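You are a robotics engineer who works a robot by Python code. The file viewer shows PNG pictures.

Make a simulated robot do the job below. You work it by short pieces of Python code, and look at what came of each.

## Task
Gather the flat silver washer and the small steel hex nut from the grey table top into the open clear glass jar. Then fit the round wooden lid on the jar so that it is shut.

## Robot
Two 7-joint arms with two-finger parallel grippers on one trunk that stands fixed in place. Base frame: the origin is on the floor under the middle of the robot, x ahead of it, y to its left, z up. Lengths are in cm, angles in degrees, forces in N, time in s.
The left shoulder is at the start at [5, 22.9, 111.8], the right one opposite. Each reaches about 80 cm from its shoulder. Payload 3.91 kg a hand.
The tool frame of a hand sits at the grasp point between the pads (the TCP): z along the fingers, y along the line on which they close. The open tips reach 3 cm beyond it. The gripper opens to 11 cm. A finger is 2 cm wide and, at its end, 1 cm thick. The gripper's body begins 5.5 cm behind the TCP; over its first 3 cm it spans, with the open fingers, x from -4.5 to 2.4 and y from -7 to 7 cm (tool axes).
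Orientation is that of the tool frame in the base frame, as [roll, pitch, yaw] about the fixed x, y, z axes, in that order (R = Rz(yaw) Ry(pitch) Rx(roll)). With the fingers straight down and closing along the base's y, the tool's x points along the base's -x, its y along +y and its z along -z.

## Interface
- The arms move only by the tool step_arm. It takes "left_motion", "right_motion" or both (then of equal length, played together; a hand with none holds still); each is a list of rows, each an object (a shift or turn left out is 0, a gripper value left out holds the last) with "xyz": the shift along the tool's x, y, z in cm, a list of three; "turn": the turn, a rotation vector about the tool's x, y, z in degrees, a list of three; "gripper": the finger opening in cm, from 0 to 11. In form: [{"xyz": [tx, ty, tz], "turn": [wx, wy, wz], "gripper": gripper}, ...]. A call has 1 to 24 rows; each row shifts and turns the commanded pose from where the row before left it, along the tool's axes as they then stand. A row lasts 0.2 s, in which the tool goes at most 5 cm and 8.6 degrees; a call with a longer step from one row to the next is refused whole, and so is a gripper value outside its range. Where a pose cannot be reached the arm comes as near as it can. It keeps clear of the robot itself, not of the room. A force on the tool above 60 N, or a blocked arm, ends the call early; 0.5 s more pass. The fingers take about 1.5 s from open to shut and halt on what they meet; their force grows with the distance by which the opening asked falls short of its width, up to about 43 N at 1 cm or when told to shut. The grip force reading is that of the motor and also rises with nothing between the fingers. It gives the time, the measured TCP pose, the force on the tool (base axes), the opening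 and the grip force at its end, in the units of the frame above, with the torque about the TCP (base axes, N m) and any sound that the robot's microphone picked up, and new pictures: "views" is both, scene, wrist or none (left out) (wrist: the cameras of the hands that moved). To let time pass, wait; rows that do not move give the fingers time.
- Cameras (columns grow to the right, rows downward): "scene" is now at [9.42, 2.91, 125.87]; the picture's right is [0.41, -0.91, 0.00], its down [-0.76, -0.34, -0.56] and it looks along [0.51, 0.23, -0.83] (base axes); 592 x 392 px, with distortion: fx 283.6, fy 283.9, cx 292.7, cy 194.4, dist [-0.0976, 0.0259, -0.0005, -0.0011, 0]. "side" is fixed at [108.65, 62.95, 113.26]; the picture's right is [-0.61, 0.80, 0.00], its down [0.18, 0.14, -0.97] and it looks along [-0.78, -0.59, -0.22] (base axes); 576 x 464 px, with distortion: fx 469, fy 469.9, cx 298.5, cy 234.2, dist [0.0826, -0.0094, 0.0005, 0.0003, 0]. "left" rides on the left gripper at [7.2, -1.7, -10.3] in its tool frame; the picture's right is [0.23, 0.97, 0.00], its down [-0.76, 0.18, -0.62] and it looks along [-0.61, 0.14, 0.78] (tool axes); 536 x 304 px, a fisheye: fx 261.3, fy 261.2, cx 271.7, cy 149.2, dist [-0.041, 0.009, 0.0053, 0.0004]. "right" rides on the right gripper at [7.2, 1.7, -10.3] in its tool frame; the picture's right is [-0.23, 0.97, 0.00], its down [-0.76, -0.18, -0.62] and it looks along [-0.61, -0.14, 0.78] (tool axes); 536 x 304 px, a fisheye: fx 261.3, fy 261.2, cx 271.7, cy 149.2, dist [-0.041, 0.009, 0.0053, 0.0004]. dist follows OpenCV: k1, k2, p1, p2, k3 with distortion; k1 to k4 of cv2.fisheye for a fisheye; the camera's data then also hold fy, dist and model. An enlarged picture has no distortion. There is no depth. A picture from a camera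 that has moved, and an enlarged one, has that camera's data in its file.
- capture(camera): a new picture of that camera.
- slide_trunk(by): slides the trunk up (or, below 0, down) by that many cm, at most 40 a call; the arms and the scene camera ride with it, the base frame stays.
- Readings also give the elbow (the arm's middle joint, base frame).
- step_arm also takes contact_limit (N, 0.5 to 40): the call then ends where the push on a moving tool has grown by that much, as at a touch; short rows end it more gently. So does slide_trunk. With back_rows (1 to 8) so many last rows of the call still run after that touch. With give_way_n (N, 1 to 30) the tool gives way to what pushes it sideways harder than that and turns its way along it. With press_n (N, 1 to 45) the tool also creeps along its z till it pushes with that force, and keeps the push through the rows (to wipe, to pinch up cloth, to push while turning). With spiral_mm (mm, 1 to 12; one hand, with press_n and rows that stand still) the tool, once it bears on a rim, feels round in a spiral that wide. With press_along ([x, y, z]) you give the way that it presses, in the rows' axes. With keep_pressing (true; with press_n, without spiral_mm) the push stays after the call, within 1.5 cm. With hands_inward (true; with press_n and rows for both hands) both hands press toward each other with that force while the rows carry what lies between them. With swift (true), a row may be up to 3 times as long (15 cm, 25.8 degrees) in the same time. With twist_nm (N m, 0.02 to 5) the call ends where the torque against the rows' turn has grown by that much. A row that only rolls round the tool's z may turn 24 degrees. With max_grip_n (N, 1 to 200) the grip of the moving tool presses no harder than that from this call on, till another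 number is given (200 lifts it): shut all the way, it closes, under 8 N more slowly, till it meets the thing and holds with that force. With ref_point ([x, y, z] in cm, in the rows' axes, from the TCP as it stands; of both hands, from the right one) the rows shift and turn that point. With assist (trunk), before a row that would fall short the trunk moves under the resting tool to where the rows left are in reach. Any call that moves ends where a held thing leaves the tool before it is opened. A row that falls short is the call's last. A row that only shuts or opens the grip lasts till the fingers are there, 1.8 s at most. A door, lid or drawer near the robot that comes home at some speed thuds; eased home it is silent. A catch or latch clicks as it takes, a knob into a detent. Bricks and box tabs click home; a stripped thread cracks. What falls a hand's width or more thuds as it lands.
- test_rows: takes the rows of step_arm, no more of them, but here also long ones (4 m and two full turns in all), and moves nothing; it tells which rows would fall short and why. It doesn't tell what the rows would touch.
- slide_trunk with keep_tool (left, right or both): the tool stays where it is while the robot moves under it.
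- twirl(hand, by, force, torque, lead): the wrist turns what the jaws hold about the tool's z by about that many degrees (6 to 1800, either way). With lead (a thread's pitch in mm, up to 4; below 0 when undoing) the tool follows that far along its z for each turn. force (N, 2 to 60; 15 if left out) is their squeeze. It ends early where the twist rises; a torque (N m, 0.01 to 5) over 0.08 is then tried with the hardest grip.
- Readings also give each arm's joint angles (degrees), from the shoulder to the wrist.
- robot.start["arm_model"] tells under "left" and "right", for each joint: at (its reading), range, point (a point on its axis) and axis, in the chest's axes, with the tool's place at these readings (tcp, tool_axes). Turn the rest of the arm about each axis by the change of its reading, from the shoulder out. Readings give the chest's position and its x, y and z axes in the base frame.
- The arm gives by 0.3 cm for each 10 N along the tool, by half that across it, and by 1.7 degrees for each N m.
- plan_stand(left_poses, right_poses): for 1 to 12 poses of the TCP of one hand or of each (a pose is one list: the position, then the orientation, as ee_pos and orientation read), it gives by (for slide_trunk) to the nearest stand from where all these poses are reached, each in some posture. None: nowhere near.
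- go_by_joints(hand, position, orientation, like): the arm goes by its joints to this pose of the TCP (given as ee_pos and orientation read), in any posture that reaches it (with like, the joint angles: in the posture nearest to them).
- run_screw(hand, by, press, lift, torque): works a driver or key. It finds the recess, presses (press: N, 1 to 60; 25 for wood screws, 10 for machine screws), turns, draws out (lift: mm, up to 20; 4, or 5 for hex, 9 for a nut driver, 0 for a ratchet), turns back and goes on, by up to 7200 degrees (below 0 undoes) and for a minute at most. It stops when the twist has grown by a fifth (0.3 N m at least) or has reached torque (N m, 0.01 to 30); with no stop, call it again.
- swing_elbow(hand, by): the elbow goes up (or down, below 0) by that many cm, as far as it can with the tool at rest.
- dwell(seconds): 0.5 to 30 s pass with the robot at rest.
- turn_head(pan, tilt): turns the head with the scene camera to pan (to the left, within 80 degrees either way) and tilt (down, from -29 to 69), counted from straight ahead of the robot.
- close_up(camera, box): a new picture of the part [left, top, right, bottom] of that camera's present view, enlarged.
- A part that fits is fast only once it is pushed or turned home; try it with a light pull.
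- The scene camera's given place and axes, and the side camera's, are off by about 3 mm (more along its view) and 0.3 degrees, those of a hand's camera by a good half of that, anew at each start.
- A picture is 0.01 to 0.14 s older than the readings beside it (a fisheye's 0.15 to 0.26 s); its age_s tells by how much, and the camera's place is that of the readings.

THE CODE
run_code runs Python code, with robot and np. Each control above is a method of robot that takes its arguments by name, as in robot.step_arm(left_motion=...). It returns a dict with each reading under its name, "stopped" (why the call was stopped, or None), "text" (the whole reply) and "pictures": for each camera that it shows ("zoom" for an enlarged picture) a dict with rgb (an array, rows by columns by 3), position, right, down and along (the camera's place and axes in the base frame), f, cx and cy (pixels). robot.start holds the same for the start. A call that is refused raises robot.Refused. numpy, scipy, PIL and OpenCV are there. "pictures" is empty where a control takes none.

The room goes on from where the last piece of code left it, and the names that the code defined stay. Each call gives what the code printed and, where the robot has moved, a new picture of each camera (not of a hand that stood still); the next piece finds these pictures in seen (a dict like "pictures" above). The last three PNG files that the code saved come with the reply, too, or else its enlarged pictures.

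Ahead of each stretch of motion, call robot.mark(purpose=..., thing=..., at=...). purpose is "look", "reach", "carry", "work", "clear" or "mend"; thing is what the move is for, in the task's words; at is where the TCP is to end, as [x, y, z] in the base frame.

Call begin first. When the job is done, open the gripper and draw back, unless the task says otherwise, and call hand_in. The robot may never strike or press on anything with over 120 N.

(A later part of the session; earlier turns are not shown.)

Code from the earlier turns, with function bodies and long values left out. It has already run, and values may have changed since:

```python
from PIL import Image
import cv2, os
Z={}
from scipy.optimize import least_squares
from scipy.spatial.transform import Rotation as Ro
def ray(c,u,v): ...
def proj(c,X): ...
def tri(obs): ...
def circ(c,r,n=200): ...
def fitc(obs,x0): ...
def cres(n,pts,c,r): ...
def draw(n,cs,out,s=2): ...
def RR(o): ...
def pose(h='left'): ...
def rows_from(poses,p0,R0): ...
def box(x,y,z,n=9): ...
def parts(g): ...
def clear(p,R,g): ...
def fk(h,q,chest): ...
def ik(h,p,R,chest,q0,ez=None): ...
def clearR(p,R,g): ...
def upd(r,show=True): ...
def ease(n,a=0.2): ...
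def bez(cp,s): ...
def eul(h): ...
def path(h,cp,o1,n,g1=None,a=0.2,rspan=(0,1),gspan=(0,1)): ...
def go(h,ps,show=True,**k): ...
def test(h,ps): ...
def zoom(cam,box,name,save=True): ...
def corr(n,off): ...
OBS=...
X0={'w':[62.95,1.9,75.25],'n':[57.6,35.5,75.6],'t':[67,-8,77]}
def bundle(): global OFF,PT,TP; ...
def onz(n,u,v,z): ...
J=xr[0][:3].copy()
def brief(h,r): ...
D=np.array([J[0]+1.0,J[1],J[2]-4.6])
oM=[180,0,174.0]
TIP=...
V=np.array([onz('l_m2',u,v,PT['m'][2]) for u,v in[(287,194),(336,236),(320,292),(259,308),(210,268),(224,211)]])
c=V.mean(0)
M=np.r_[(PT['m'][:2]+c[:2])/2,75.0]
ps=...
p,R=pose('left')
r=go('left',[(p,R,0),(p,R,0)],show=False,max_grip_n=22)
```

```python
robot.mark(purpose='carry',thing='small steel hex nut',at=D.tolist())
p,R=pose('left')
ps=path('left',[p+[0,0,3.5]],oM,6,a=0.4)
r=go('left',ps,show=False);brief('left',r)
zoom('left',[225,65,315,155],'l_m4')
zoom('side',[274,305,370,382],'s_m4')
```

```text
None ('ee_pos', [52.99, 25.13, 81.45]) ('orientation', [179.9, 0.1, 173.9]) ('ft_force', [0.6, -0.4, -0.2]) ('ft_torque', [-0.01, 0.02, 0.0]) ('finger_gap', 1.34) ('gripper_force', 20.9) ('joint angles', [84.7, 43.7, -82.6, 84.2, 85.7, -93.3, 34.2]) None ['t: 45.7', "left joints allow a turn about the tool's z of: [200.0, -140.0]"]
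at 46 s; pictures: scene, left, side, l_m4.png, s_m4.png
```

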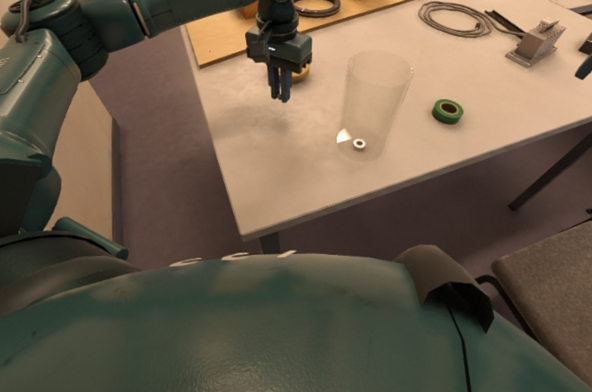

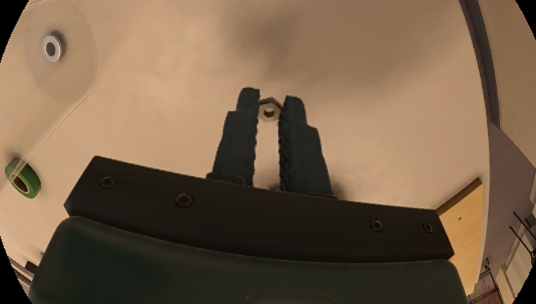

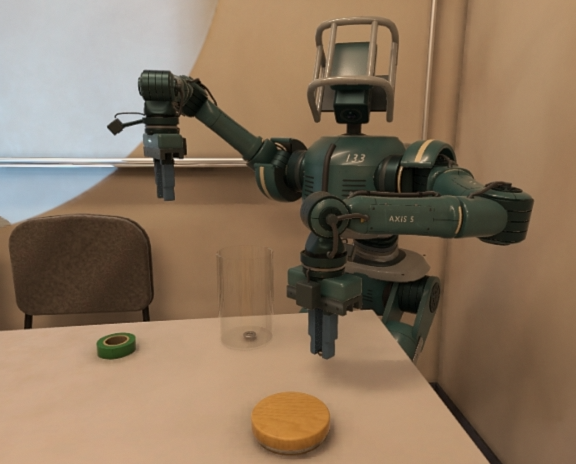

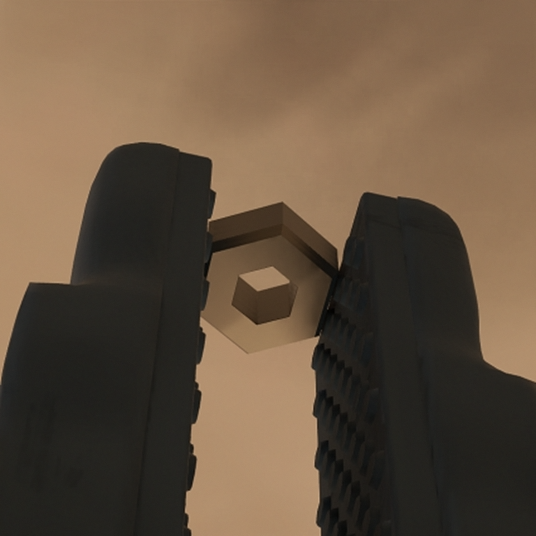

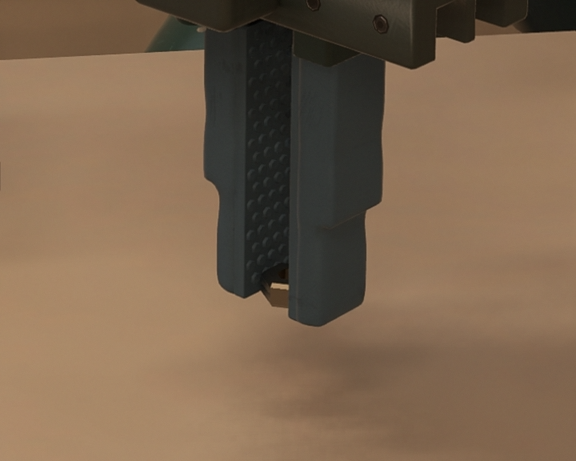

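```python
p,R=pose('left')
ps=path('left',[p+[0,0,11],[52.8,22,99.5],[52,11,98.5],[D[0],D[1],96.8]],[180,0,174],24,a=0.25)
if test('left',ps): r=go('left',ps,show=False);brief('left',r)
zoom('left',[180,5,360,185],'l_j')
zoom('side',[197,205,293,282],'s_j4')
zoom('scene',[331,30,429,96],'c_j4')
```

```text
every row is in reach | max step 1.63 0.01 | jar clearance [6.2, 6.2, 6.2, 6.1, 6.1, 5.9, 5.9, 6.3, 6.8, 7.6, 7.9, 7.3, 6.2, 5.1, 4.1, 3.4, 3.3, 3.3, 3.1, 2.9, 2.7, 2.5, 2.3, 2.3]
None ('ee_pos', [51.63, 7.12, 96.93]) ('orientation', [-179.7, 0.3, 174.1]) ('ft_force', [0.0, 0.5, 0.7]) ('ft_torque', [0.01, -0.01, 0.0]) ('finger_gap', 1.34) ('gripper_force', 20.8) ('joint angles', [104.9, 18.1, -85.0, 73.5, 101.0, -102.7, 51.3]) None ['t: 50.7', "left joints allow a turn about the tool's z of: [220.0, -120.0]"]
at 51 s; pictures: scene, left, side, l_j.png, s_j4.png, c_j4.png
```

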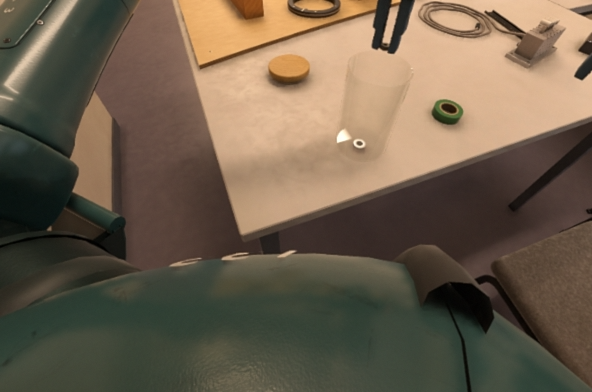

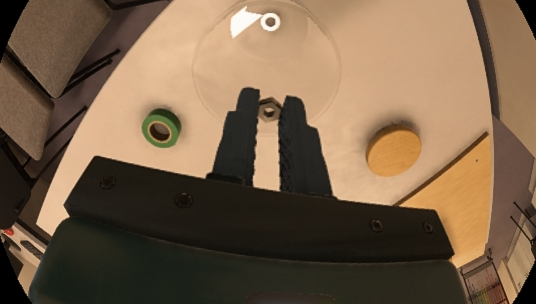

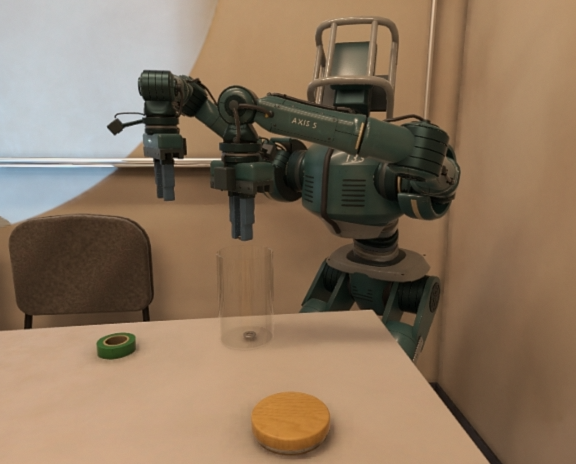

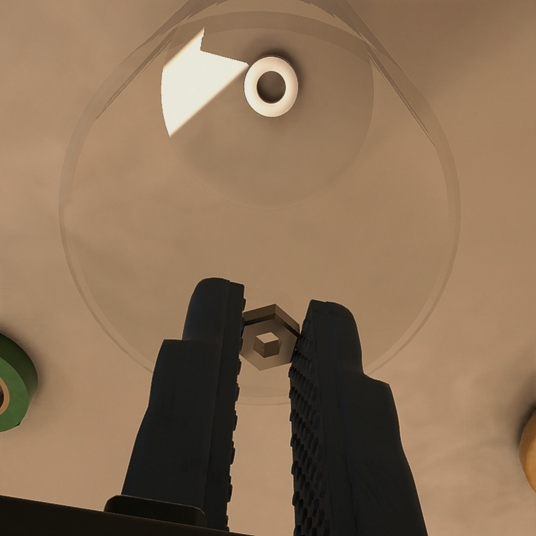

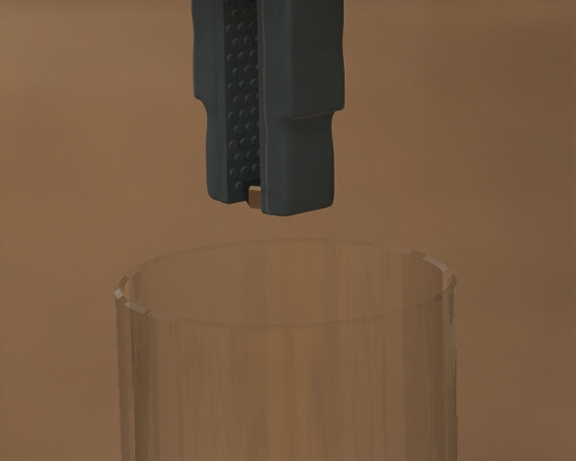

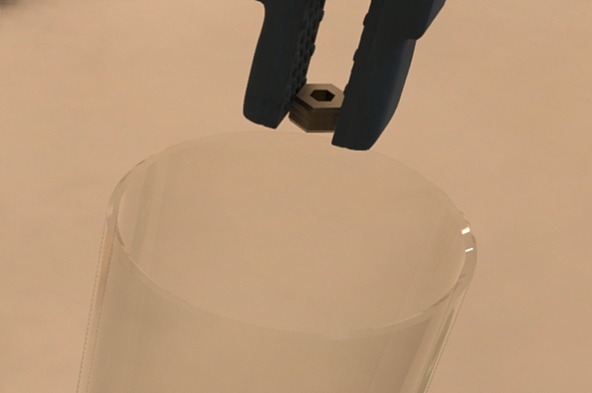

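```python
ps=path('left',[D],[180,0,174],9,a=0.35)
r=go('left',ps,show=False);brief('left',r)
if not r['stopped']:
    p,R=pose('left')
    r=go('left',[(p,R,2.5),(p,R,None),(p,R,None)],show=False);brief('left',r)
zoom('side',[185,225,305,355],'s_j5')
zoom('left',[120,0,424,304],'l_j2')
zoom('scene',[240,36,338,102],'c_lid')
```

```text
None ('ee_pos', [51.6, 7.05, 86.89]) ('orientation', [-180.0, -0.5, 174.0]) ('ft_force', [-0.2, 0.4, -1.0]) ('ft_torque', [0.0, -0.05, 0.0]) ('finger_gap', 1.34) ('gripper_force', 21.0) ('joint angles', [95.7, 20.3, -89.4, 79.2, 95.2, -93.7, 53.2]) None ['t: 52.9', "left joints allow a turn about the tool's z of: [220.0, -120.0]"]
None ('ee_pos', [51.6, 7.05, 86.88]) ('orientation', [-180.0, -0.4, 174.0]) ('ft_force', [-0.1, 0.4, -0.4]) ('ft_torque', [-0.02, -0.01, -0.01]) ('finger_gap', 2.52) ('gripper_force', 0.0) ('joint angles', [95.7, 20.3, -89.4, 79.3, 95.2, -93.7, 53.2]) [0.09, -0.15, 0.27] ['t: 53.8', "left joints allow a turn about the tool's z of: [220.0, -120.0]"]
at 54 s; pictures: scene, left, side, s_j5.png, l_j2.png, c_lid.png
```

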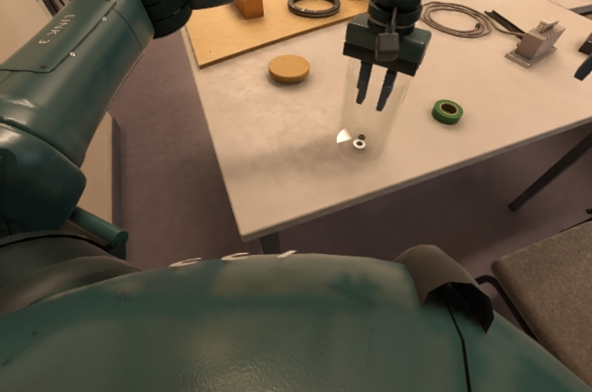

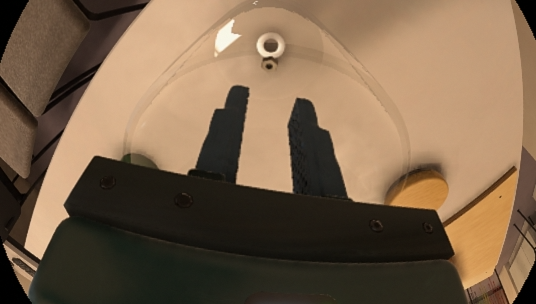

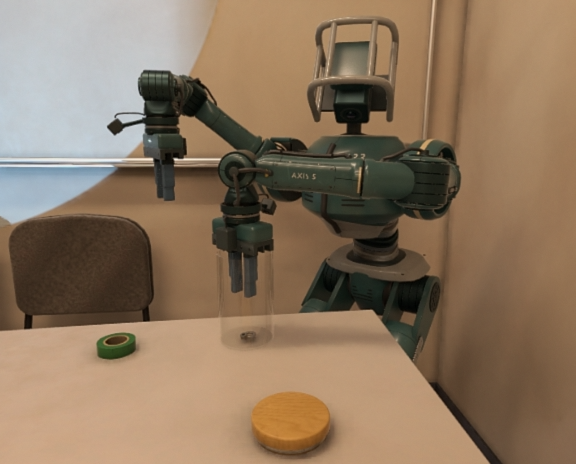

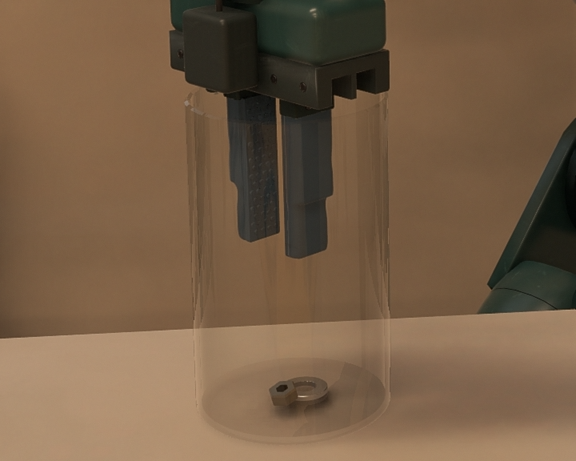

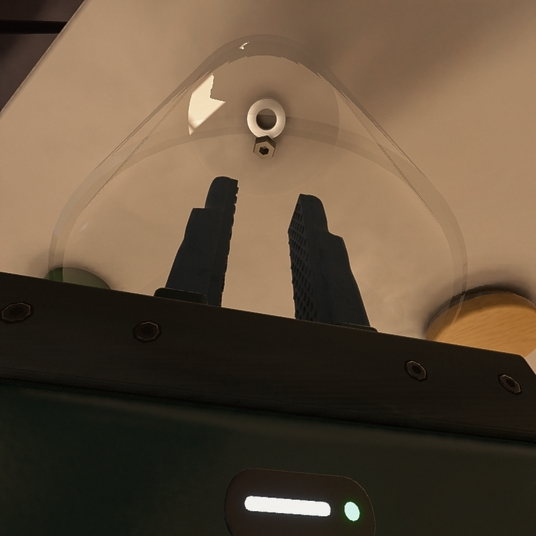

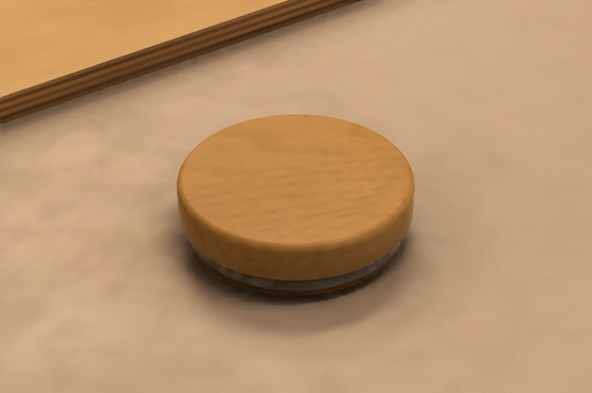

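```python
def lidmask(n,thr=None):
    im=cv2.GaussianBlur(Z[n]['rgb'],(0,0),1.0).astype(float);s=1-im[...,2]/(im[...,0]+1e-3)
    m=((s>(thr or 0.58))&(im[...,0]>45)).astype(np.uint8)
    m=cv2.morphologyEx(m,cv2.MORPH_OPEN,cv2.getStructuringElement(cv2.MORPH_ELLIPSE,(21,21)))
    k,lab,st,ce=cv2.connectedComponentsWithStats(m)
    i=1+np.argmax([st[j,4]/(1+np.linalg.norm(ce[j]-np.array(m.shape[::-1])/2)/60)**2 for j in range(1,k)])
    return (lab==i).astype(np.uint8)
names=['s_lid2','c_lid','c_n','l_n','l_n2']
CT={};ims=[]
for n in names:
    ct=max(cv2.findContours(lidmask(n),cv2.RETR_EXTERNAL,cv2.CHAIN_APPROX_NONE)[0],key=len);CT[n]=ct[:,0].astype(float)
    im=Z[n]['rgb'].copy();cv2.drawContours(im,[ct],-1,(0,0,255),1);ims.append(cv2.copyMakeBorder(im,0,540-im.shape[0],0,600-im.shape[1],0))
ims.append(ims[0]*0)
Image.fromarray(np.vstack([np.hstack(ims[:3]),np.hstack(ims[3:])])).save('a.png')
an=np.radians(np.arange(0,360,10));DIRS=np.c_[np.cos(an),np.sin(an)]
def lidpts(x):
    cx,cy,zt,zb,r=x[:5];e=0.25
    return np.vstack([circ([cx,cy,zt-e+e*np.sin(a)],r-e+e*np.cos(a),120) for a in np.radians([0,30,60,90])]+[circ([cx,cy,zb],r,120)])
def f(x):
    X=lidpts(x);out=[]
    for i,n in enumerate(names):
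        c=corr(n,OFF);d=(X.mean(0)-c['position'])@c['along']
        out+=list(((proj(c,X)@DIRS.T).max(0)-(CT[n]@DIRS.T).max(0)-.5)*d/c['f']+DIRS@x[5+2*i:7+2*i])
    return np.r_[out,x[5:]*1.0]
s=least_squares(f,np.r_[66.5,29.5,77.5,76,5.05,np.zeros(10)]);print(s.x,s.fun.std());LID=s.x[:5]
rim2={'l_j':[(58.5,210),(260,11),(461,220),(100,326),(420,333),(270,405)]}
print(fitc({**rim2,'s_j4':[(114,294),(457,277),(285,238.5),(285,327)],'c_j4':[(107,215),(477,252),(330,338)]},[*J,5]))
```

```text
[66.49 29.6  77.66 76.08  4.96 -0.04  0.07  0.09 -0.    0.08 -0.03  0.08
 -0.05  0.06  0.07] 0.05693407855555581
(array([50.66,  6.79, 91.49,  4.97]), array([ 0.15,  0.12, -0.05,  0.08, -0.05, -0.09,  0.04,  0.03, -0.05,
        0.06,  0.11, -0.1 , -0.2 ]))
at 54 s; pictures: a.png
```

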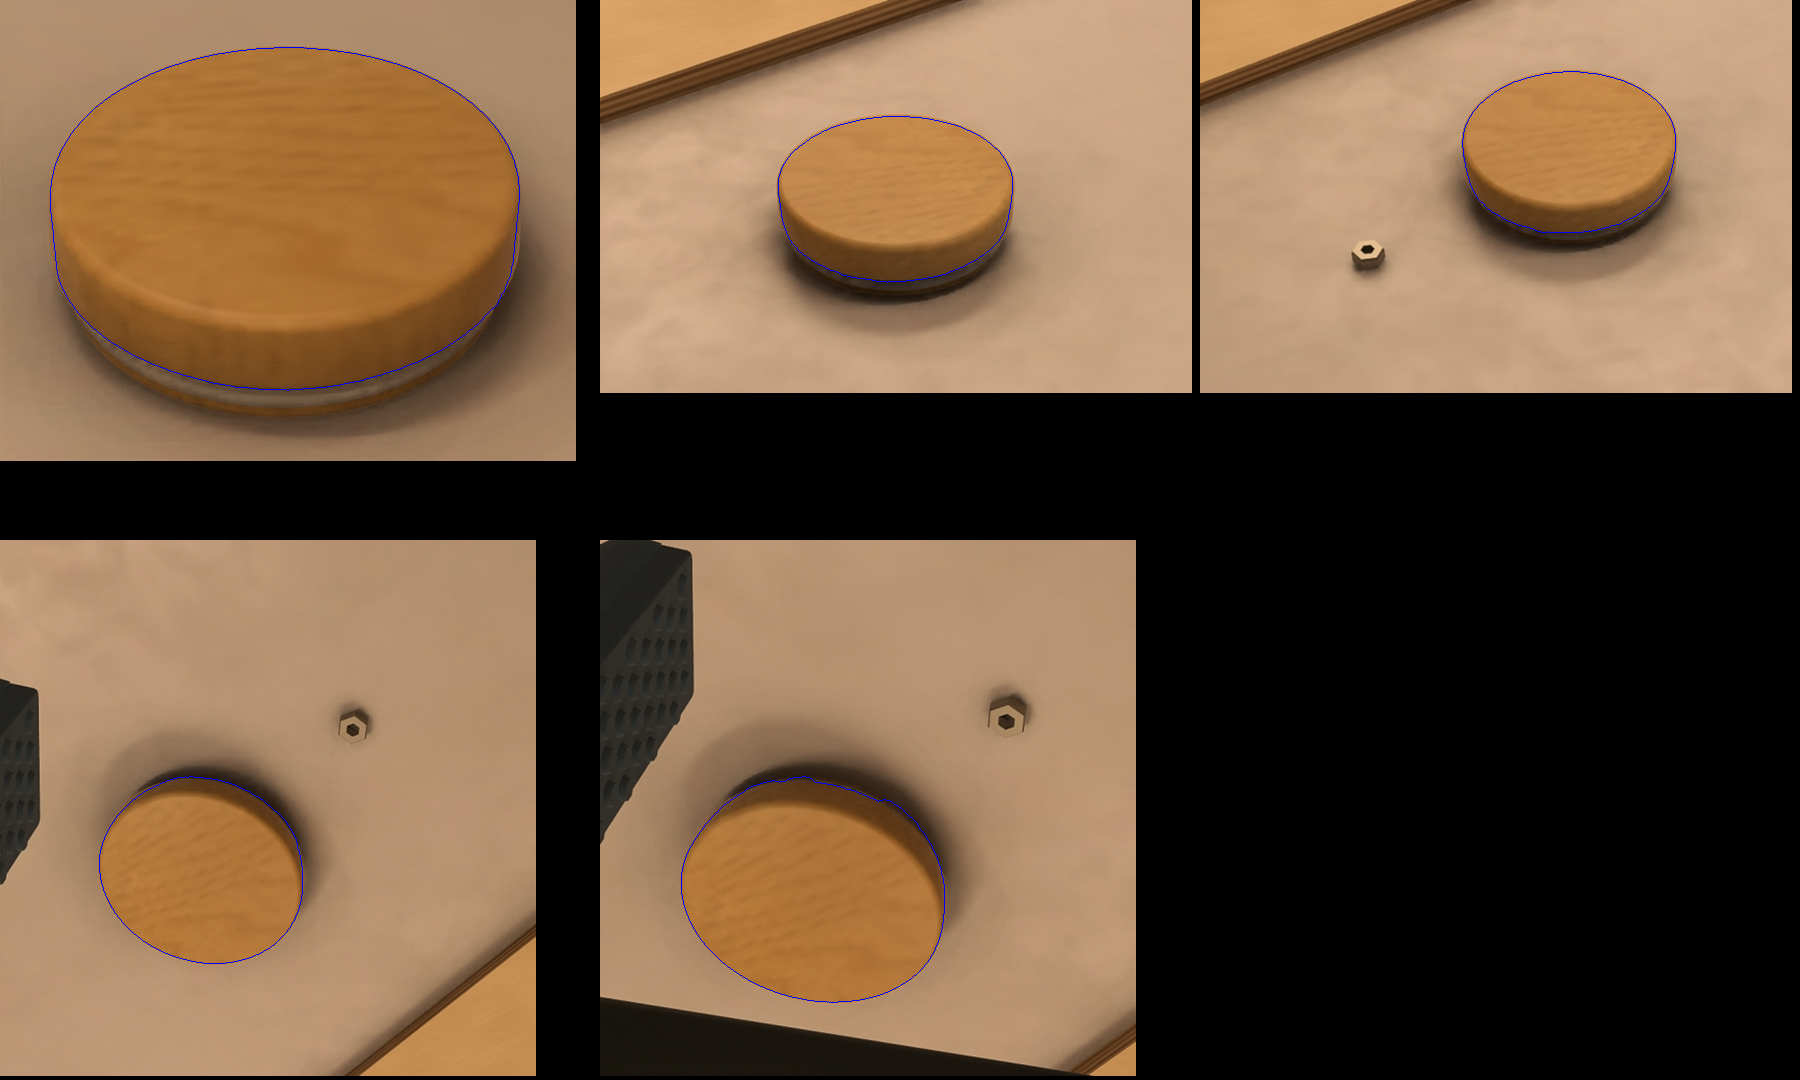

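```python
oL=np.array([180,6,186.]);RL=RR(oL);pL=np.array([LID[0],LID[1],76.3])-RL.apply([0,0,3]);print(pL)
robot.mark(purpose='reach',thing='round wooden lid',at=pL.tolist())
p,R=pose('left');o0=np.array([180,0,174.])
pre=[(p+[0,0,z],RR(o0),None) for z in[0.4,1.4,3.0,5.2,7.6]]
n=18;t=(np.arange(n)+.5)/n;v=np.minimum(1,(1-t)/0.4);s=np.cumsum(v)/v.sum()
Pp=bez([pre[-1][0],p+[0,0,16],[62,24,102],pL+[-0.5,0,13],pL+[0,0,2.5]],s)
ps=pre+[(Pp[i],RR(o0+(oL-o0)*min(1,s[i]/0.7)),float(np.interp(s[i],[0.08,0.7],[2.5,11]))) for i in range(n)]
if test('left',ps): r=go('left',ps,show=False);brief('left',r)
zoom('left',[150,10,390,200],'l_l')
zoom('side',[220,352,360,464],'s_l')
zoom('scene',[240,30,338,96],'c_l')
```

```text
[66.18 29.57 79.28]
every row is in reach | max step 2.74 1.33 | jar clearance [0.0, 0.0, 0.0, 0.0, 0.0, 2.5, 4.1, 4.9, 5.1, 5.7, 6.8, 8.2, 9.9, 11.4, 12.7, 12.7, 12.5, 12.4, 12.4, 12.5, 12.5, 12.5, 12.5]
None ('ee_pos', [66.22, 29.38, 81.76]) ('orientation', [179.9, 6.1, -174.0]) ('ft_force', [-0.3, 0.5, 0.3]) ('ft_torque', [0.02, 0.0, -0.02]) ('finger_gap', 11.0) ('gripper_force', 0.2) ('joint angles', [90.3, 22.7, -91.3, 33.8, 89.3, -83.9, 17.2]) None ['t: 58.7', "left joints allow a turn about the tool's z of: [190.0, -150.0]"]
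at 59 s; pictures: scene, left, side, l_l.png, s_l.png, c_l.png
```

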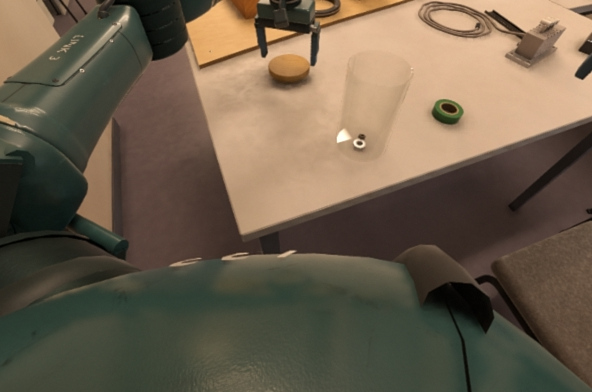

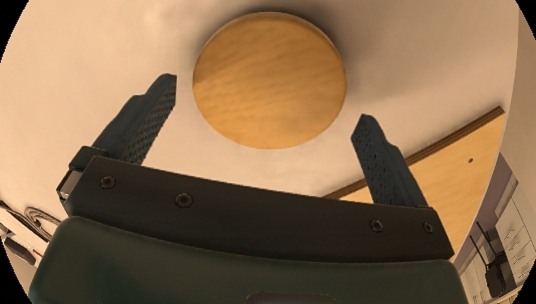

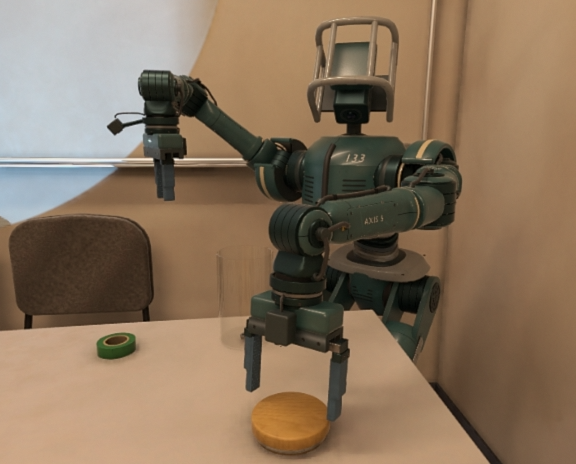

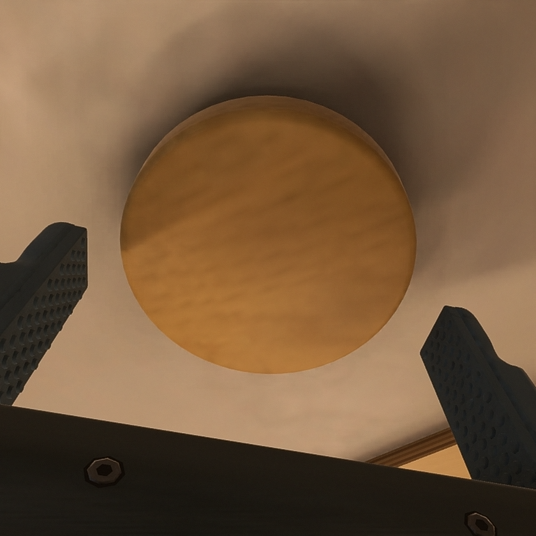

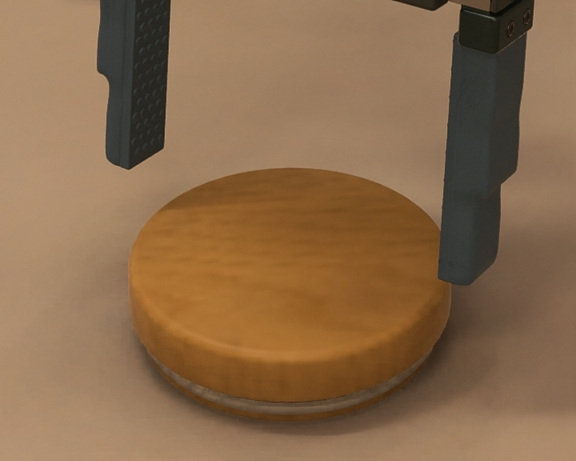

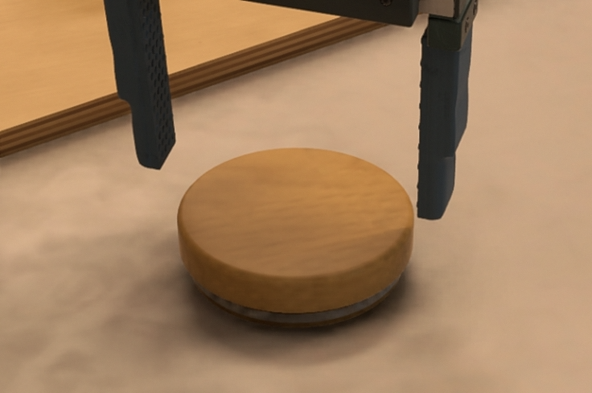

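```python
p,R=pose('left')
tips=p+R.apply([[x*TP[0],y*(5.5+TP[1]),TP[2]] for x in(1,-1) for y in(-1,1)])
for n in('l_l','s_l','c_l'):print(n,proj(corr(n,OFF),tips).round(0).tolist())
def fitlid(n,zt,zb,x0,thr=None,sel=None):
    ct=max(cv2.findContours(lidmask(n,thr),cv2.RETR_EXTERNAL,cv2.CHAIN_APPROX_NONE)[0],key=len)
    im=Z[n]['rgb'].copy();cv2.drawContours(im,[ct],-1,(0,0,255),1);Image.fromarray(im).save('a.png')
    c=corr(n,OFF);Dd=DIRS if sel is None else DIRS[sel]
    s=least_squares(lambda x:(proj(c,lidpts([x[0],x[1],zt,zb,x[2]]))@Dd.T).max(0)-(ct[:,0]@Dd.T).max(0)-.5,[*x0,5],loss='soft_l1')
    return s.x,s.fun.std()
print(fitlid('l_l',77.66,76.08,LID[:2]))
```

```text
l_l [[83.0, 225.0], [439.0, 303.0], [83.0, 283.0], [415.0, 350.0]]
s_l [[157.0, 149.0], [461.0, 254.0], [122.0, 171.0], [431.0, 281.0]]
c_l [[420.0, 220.0], [161.0, 172.0], [433.0, 190.0], [177.0, 144.0]]
(array([66.55, 29.5 ,  4.93]), np.float64(0.8979004790341363))
at 59 s; pictures: a.png
```

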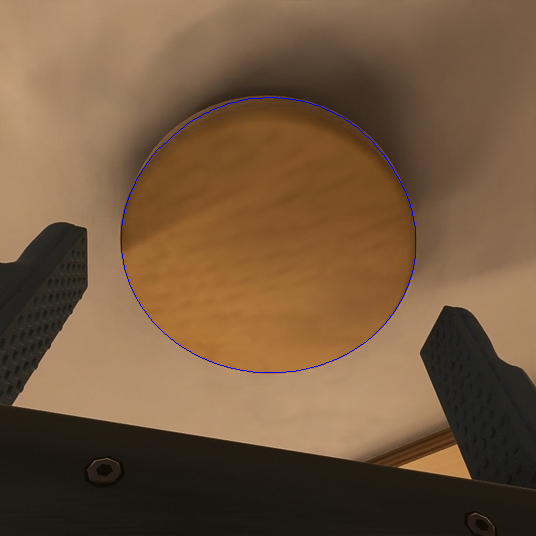

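```python
ps=path('left',[[66.25,29.41,79.28]],oL,5,None,a=0.3)
r=go('left',ps,show=False,contact_limit=4);brief('left',r)
if not r['stopped']:
    p,R=pose('left')
    r=go('left',[(p,R,8.0),(p,R,8.0),(p,R,8.0)],show=False,max_grip_n=200);brief('left',r)
    pG,RG=pose('left')
zoom('left',[150,10,390,200],'l_l2')
zoom('side',[220,352,360,464],'s_l2')
zoom('scene',[240,30,338,96],'c_l2')
```

```text
None ('ee_pos', [66.09, 29.6, 79.49]) ('orientation', [-179.7, 6.1, -173.9]) ('ft_force', [-0.8, -0.5, 1.1]) ('ft_torque', [0.02, 0.01, 0.0]) ('finger_gap', 11.0) ('gripper_force', 0.0) ('joint angles', [87.8, 22.7, -90.7, 33.4, 88.7, -81.5, 16.9]) None ['t: 60.5', "left joints allow a turn about the tool's z of: [190.0, -150.0]"]
None ('ee_pos', [66.08, 29.59, 79.5]) ('orientation', [-179.7, 6.1, -173.9]) ('ft_force', [0.2, -0.6, -0.5]) ('ft_torque', [0.04, -0.03, 0.02]) ('finger_gap', 9.77) ('gripper_force', 43.4) ('joint angles', [87.8, 22.8, -90.7, 33.5, 88.7, -81.5, 17.0]) [0.15, -0.13, 0.19] ['t: 61.5', "left joints allow a turn about the tool's z of: [190.0, -150.0]"]
at 62 s; pictures: scene, left, side, l_l2.png, s_l2.png, c_l2.png
```

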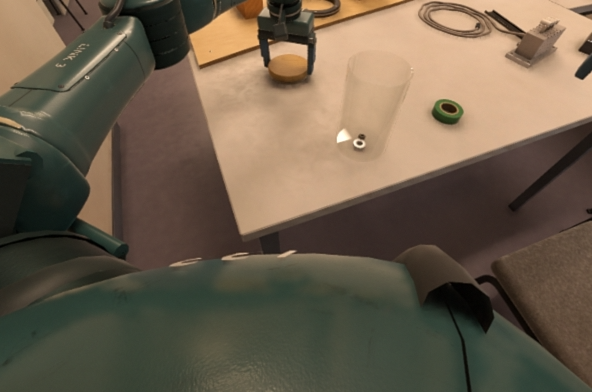

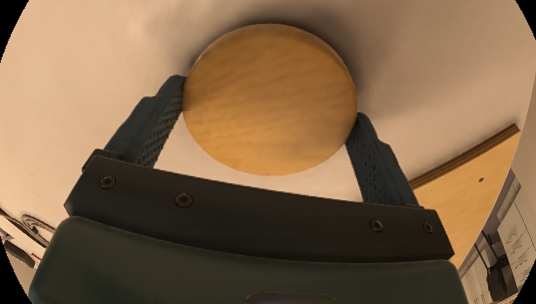

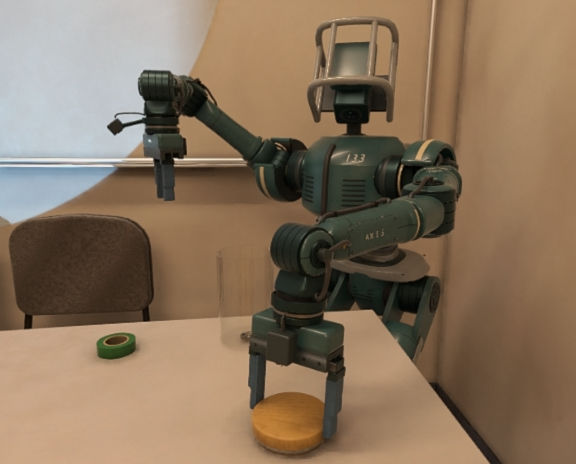

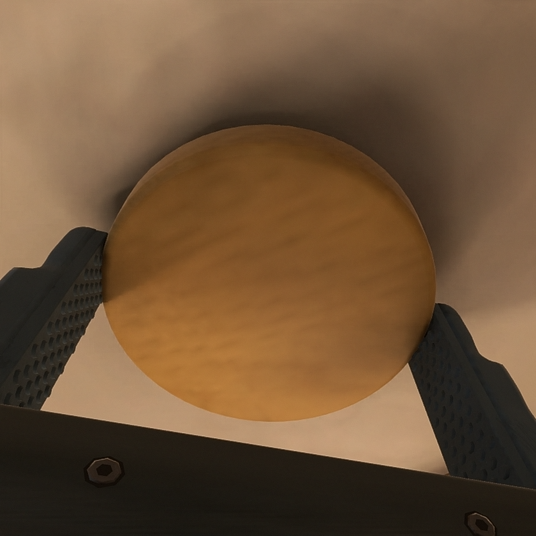

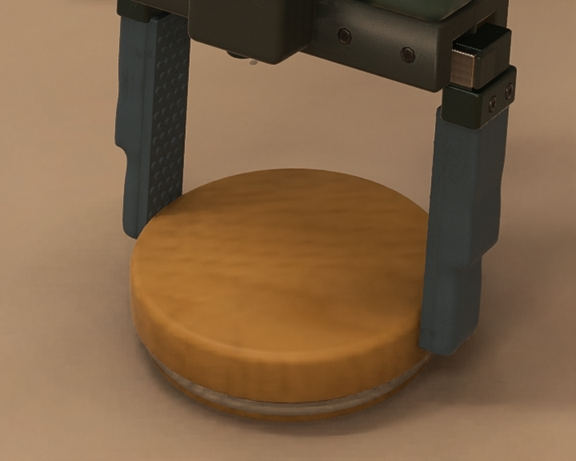

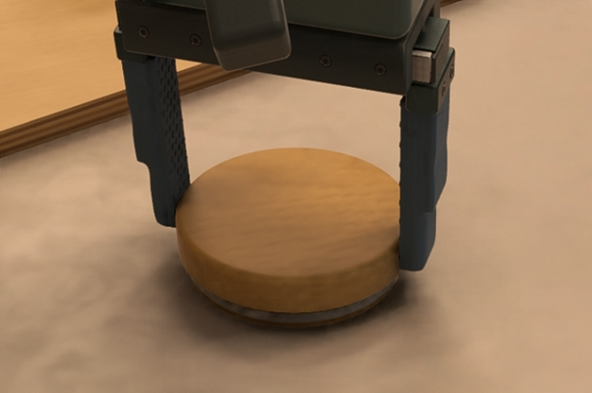

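```python
x,_=fitlid('l_l2',77.66,76.08,LID[:2]);print(x,_)
Lb=np.array([(x[0]+LID[0])/2,(x[1]+LID[1])/2+0.02,75.0])   # middle of the plug's underside
lb=RG.inv().apply(Lb-pG);print(lb)
J=np.array([50.65,6.9,91.5])
oJ=np.array([180.3,6.1,174.]);RJ=RR(oJ);pJ=J-RJ.apply(lb);print(pJ)
robot.mark(purpose='carry',thing='round wooden lid',at=pJ.tolist())
p,R=pose('left')
ps=path('left',[p+[0,0,15],[62,24,102],pJ+[1.5,2.5,7],pJ+[0,0,1.0]],oJ,24,a=0.25,rspan=(0.15,0.9))
print([round(float(np.hypot(max(np.linalg.norm((q+Rq.apply(lb)-J)[:2])-10,0),max((q+Rq.apply(lb)-J)[2],0))),1) for q,Rq,g in ps])
if test('left',ps): r=go('left',ps,show=False);brief('left',r)
zoom('left',[150,10,390,200],'l_k',save=False)
zoom('side',[197,205,293,282],'s_k')
zoom('scene',[331,30,429,96],'c_k')
zoom('right',[40,110,150,220],'r_k')
```

```text
[66.52 29.74  5.02] 1.1160533988475052
[0.05 0.08 4.52]
[50.22  6.89 96.  ]
[17.8, 17.8, 17.7, 17.6, 17.4, 17.1, 16.4, 15.5, 14.4, 12.9, 11.2, 9.4, 7.7, 6.1, 4.9, 4.4, 4.5, 4.3, 3.8, 3.1, 2.4, 1.7, 1.2, 1.0]
every row is in reach | max step 2.32 0.9 | jar clearance [12.6, 12.6, 12.6, 12.6, 12.5, 12.5, 12.9, 13.3, 13.5, 12.3, 11.1, 9.5, 8.1, 6.8, 6.0, 5.8, 5.9, 5.7, 5.2, 4.5, 3.8, 3.1, 2.6, 2.4]
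None ('ee_pos', [50.33, 6.81, 96.84]) ('orientation', [-180.0, 6.0, 173.8]) ('ft_force', [0.1, 0.4, -0.6]) ('ft_torque', [-0.03, -0.01, -0.01]) ('finger_gap', 9.77) ('gripper_force', 43.4) ('joint angles', [105.3, 21.2, -84.6, 82.6, 97.8, -99.1, 56.2]) None ['t: 66.8', "left joints allow a turn about the tool's z of: [220.0, -120.0]"]
at 67 s; pictures: scene, left, side, s_k.png, c_k.png, r_k.png
```

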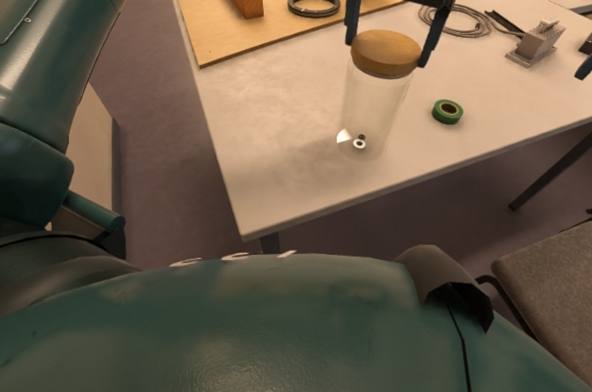

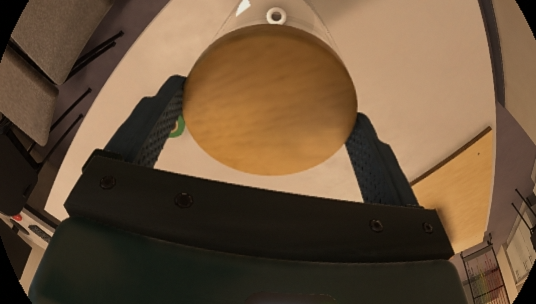

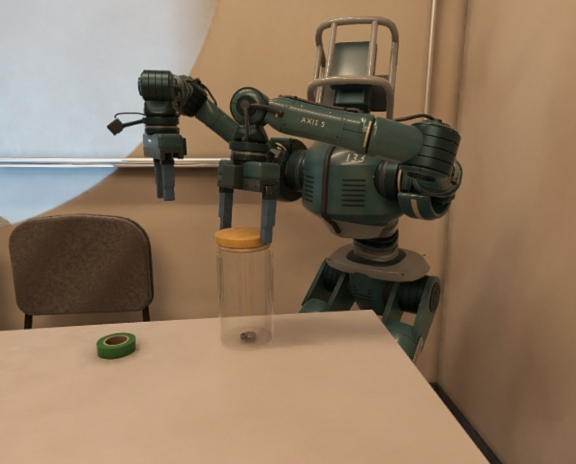

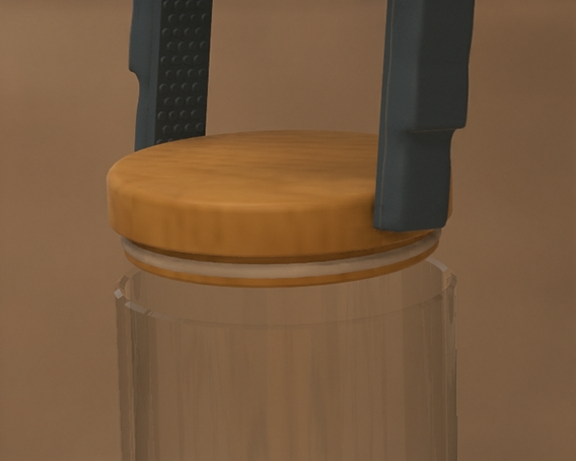

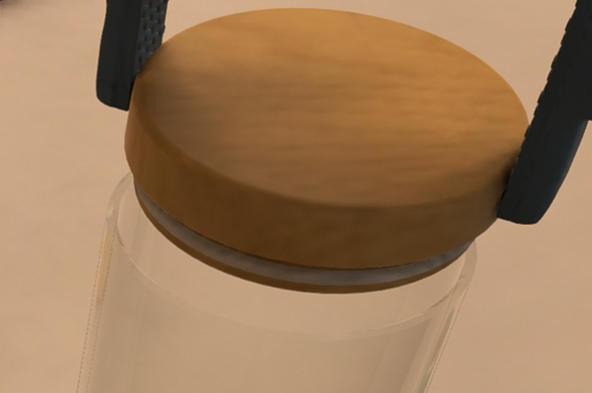

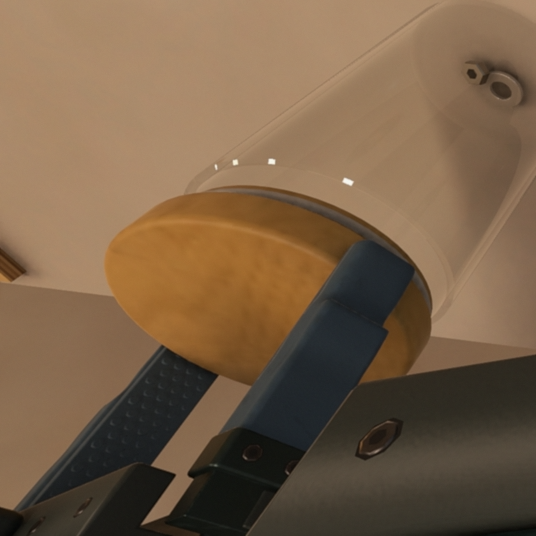

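```python
from scipy.spatial import ConvexHull
def sd(c,X,pts):
    h=ConvexHull(proj(c,X)).equations;pts=np.array(pts,float)
    return (pts@h[:,:2].T+h[:,2]).max(1)*((X.mean(0)-c['position'])@c['along'])/c['f']
rimP={'s_k':[(114,294),(457,277),(285,238.5),(285,327)],'c_k':[(107,215),(477,252),(330,338),(260,131),(128,172),(420,323)],'r_k':[(184,190),(212,167),(250,163),(350,179),(447,295)]}
lidP={'s_k':[(106.5,180),(108,222),(452,205),(290,130),(205,136),(370,133),(135,151)],
 'c_k':[(125,140),(295,8),(527,120),(170,37),(400,20),(480,59)],
 'r_k':[(104,258),(150,211),(431,322),(400,374),(235,380),(160,343)]}
lowP={'s_k':[(270,257),(160,250),(360,250)],'c_k':[(340,269),(200,236),(440,253)],'r_k':[(230,192),(300,208),(350,232)]}
def lidX(x,low=False):
    X=lidpts([0,0,1.58,0,4.99]) if not low else circ([0,0,0],4.99,120)
    return Ro.from_rotvec(np.radians([x[3],x[4],0])).apply(X)+x[:3]
def shifted(n,s):
    c=corr(n,OFF);c['cx']+=s[0];c['cy']+=s[1];return c
def fitpose(rimP,lidP,lowP,z0):
    ns=list(rimP)
    def f(x):
        r=[]
        for i,n in enumerate(ns):
            c=shifted(n,x[5+2*i:7+2*i]);r+=list(sd(c,circ(J,4.99),rimP[n]))+list(sd(c,lidX(x),lidP[n]))+list(sd(c,lidX(x,True),lowP[n]))
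        return r
    s=least_squares(f,np.r_[J+[0,0,z0],0,0,np.zeros(2*len(ns))],loss='soft_l1',f_scale=0.04);x=s.x
    print('disc underside minus rim',x[:3]-J,'tilt',x[3:5],x[5:],s.fun.round(2))
    ims=[]
    for i,n in enumerate(ns):
        c=shifted(n,x[5+2*i:7+2*i]);im=Z[n]['rgb'].astype(float);im=np.clip(im+3*(im-cv2.GaussianBlur(im,(0,0),6)).clip(-12,12),0,255).astype(np.uint8)
        im=cv2.resize(im,None,fx=2,fy=2,interpolation=cv2.INTER_CUBIC)
        q=proj(c,lidX(x))
        for Q,col in((proj(c,circ(J,4.99,60)),(0,0,255)),(q[ConvexHull(q).vertices][::2],(0,255,0)),(proj(c,lidX(x,True))[::2],(255,0,0))):
            for p in Q:cv2.circle(im,(int(round(p[0]*2+.5)),int(round(p[1]*2+.5))),1,col,-1)
        Image.fromarray(im).save('o%d.png'%i)
    return x
xk=fitpose(rimP,lidP,lowP,2)
```

```text
disc underside minus rim [-0.02 -0.09  1.94] tilt [0.01 0.13] [-3.99  0.63  0.6  -3.61 -4.62 -3.89] [ 0.02  0.07  0.   -0.    0.01  0.02 -0.   -0.04 -0.04 -0.01 -0.01 -0.06
 -0.01 -0.06 -0.   -0.03 -0.03 -0.03 -0.02  0.03 -0.07 -0.03 -0.04 -0.01
  0.03 -0.04 -0.03 -0.03 -0.09 -0.01 -0.   -0.11  0.14 -0.18 -0.02 -0.03
  0.02 -0.14 -0.05 -0.02  0.   -0.02 -0.07]
at 67 s; pictures: o0.png, o1.png, o2.png
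```

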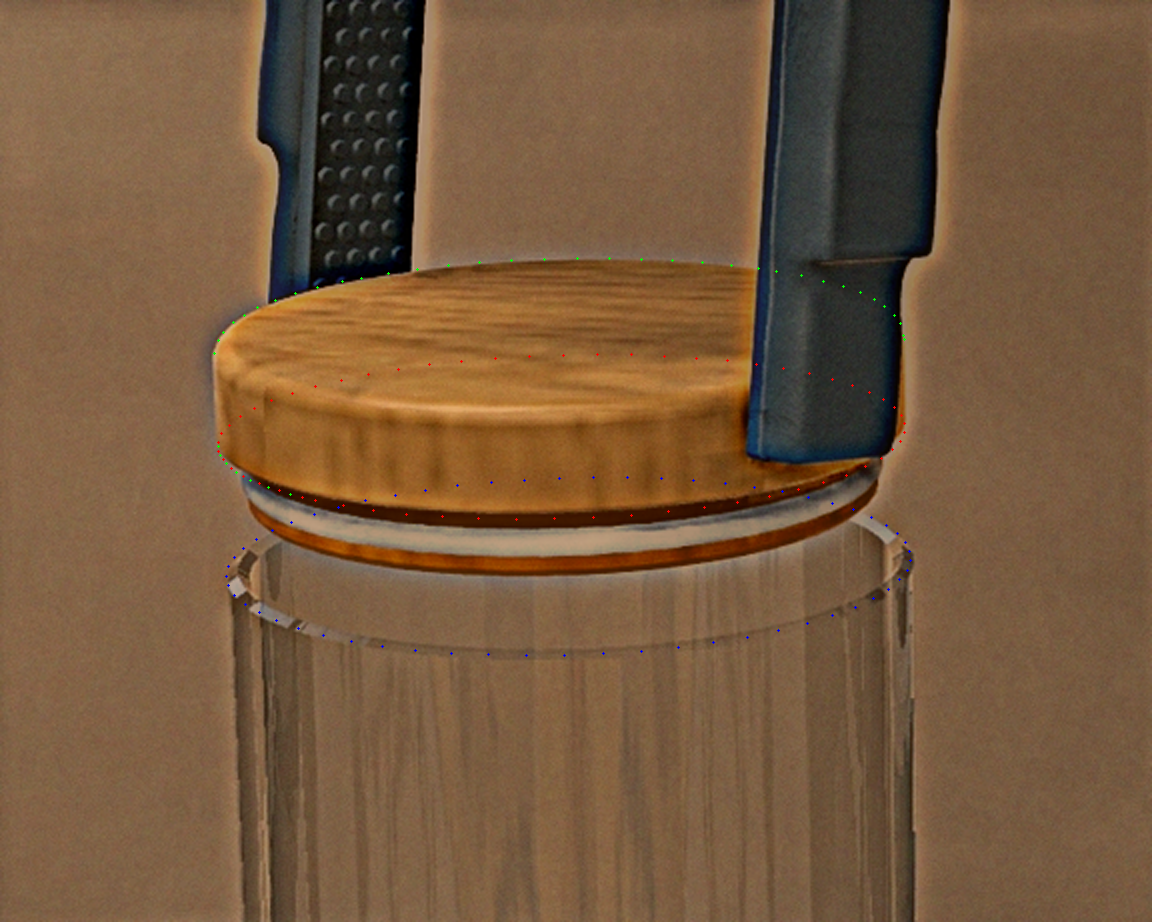

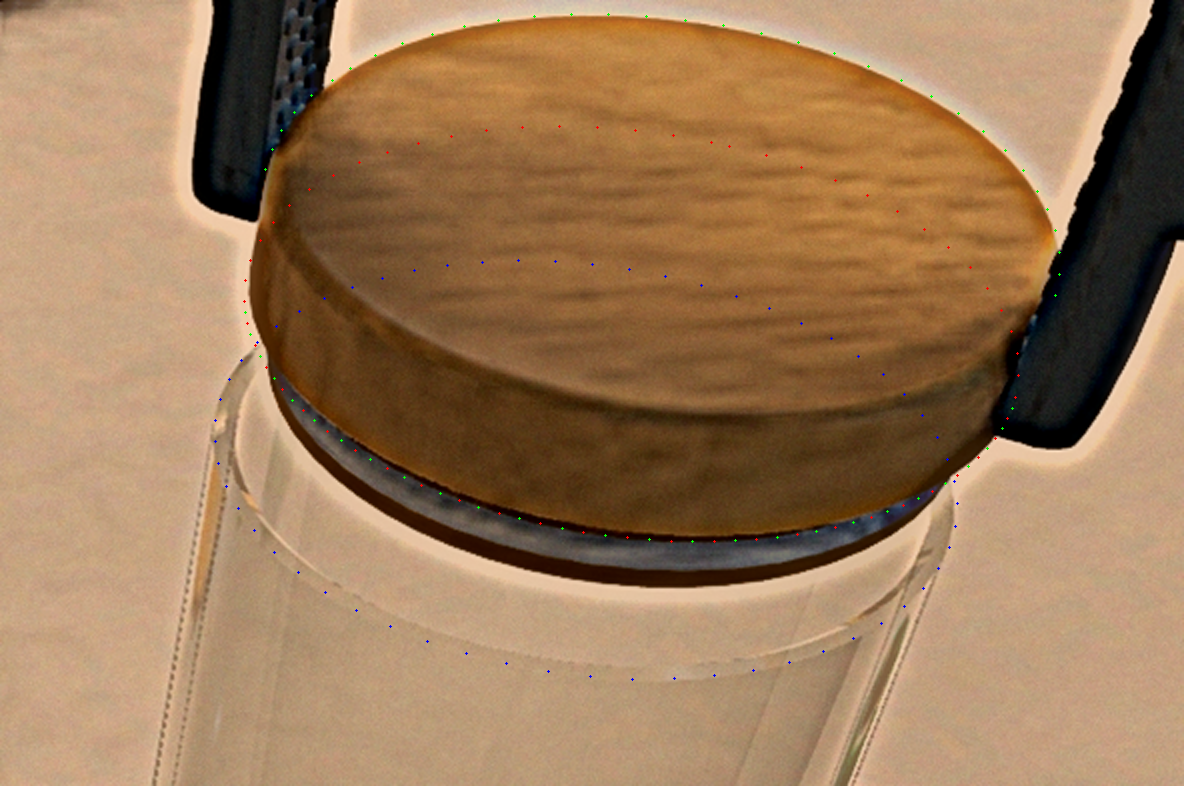

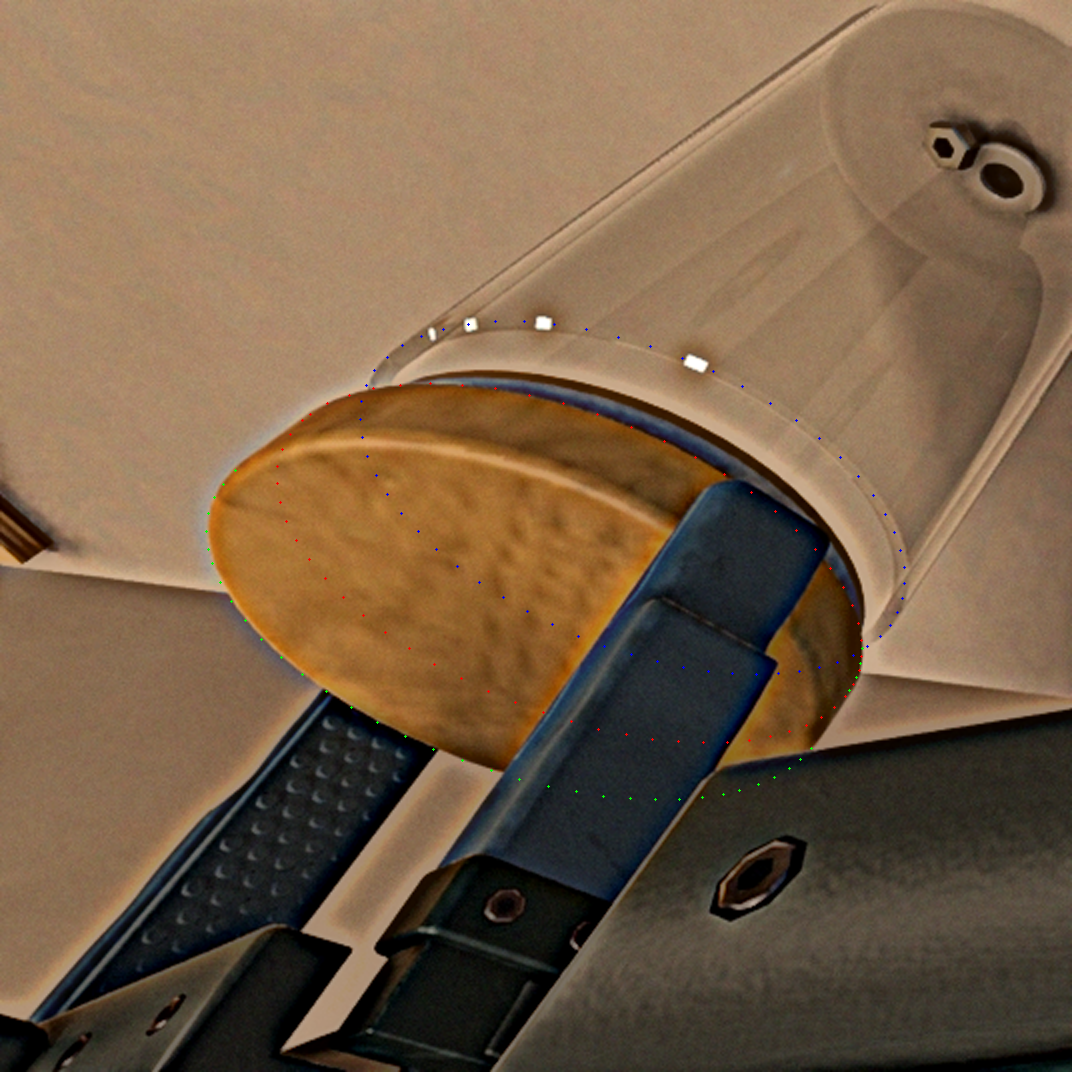

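```python
p,R=pose('left');pK=p.copy();zseat=p[2]-1.97
ps=[(p+[0.0,0.09*min(1,(i+1)/2),-d],R,None) for i,d in enumerate(np.r_[0.25,0.5,0.7,np.arange(0.85,2.1,0.12)])]
r=go('left',ps,show=False,contact_limit=5);brief('left',r);print(zseat)
zoom('side',[197,205,293,282],'s_k2')
zoom('scene',[331,30,429,96],'c_k2')
zoom('right',[40,110,150,220],'r_k2')
```

```text
None ('ee_pos', [50.31, 6.81, 95.1]) ('orientation', [-179.9, 6.0, 173.8]) ('ft_force', [-0.2, -0.3, 3.8]) ('ft_torque', [-0.06, -0.03, 0.01]) ('finger_gap', 9.77) ('gripper_force', 43.3) ('joint angles', [103.3, 22.1, -85.2, 84.5, 96.4, -97.4, 56.9]) None ['t: 69.8', "left joints allow a turn about the tool's z of: [230.0, -110.0]"]
94.87
at 70 s; pictures: scene, left, side, s_k2.png, c_k2.png, r_k2.png
```

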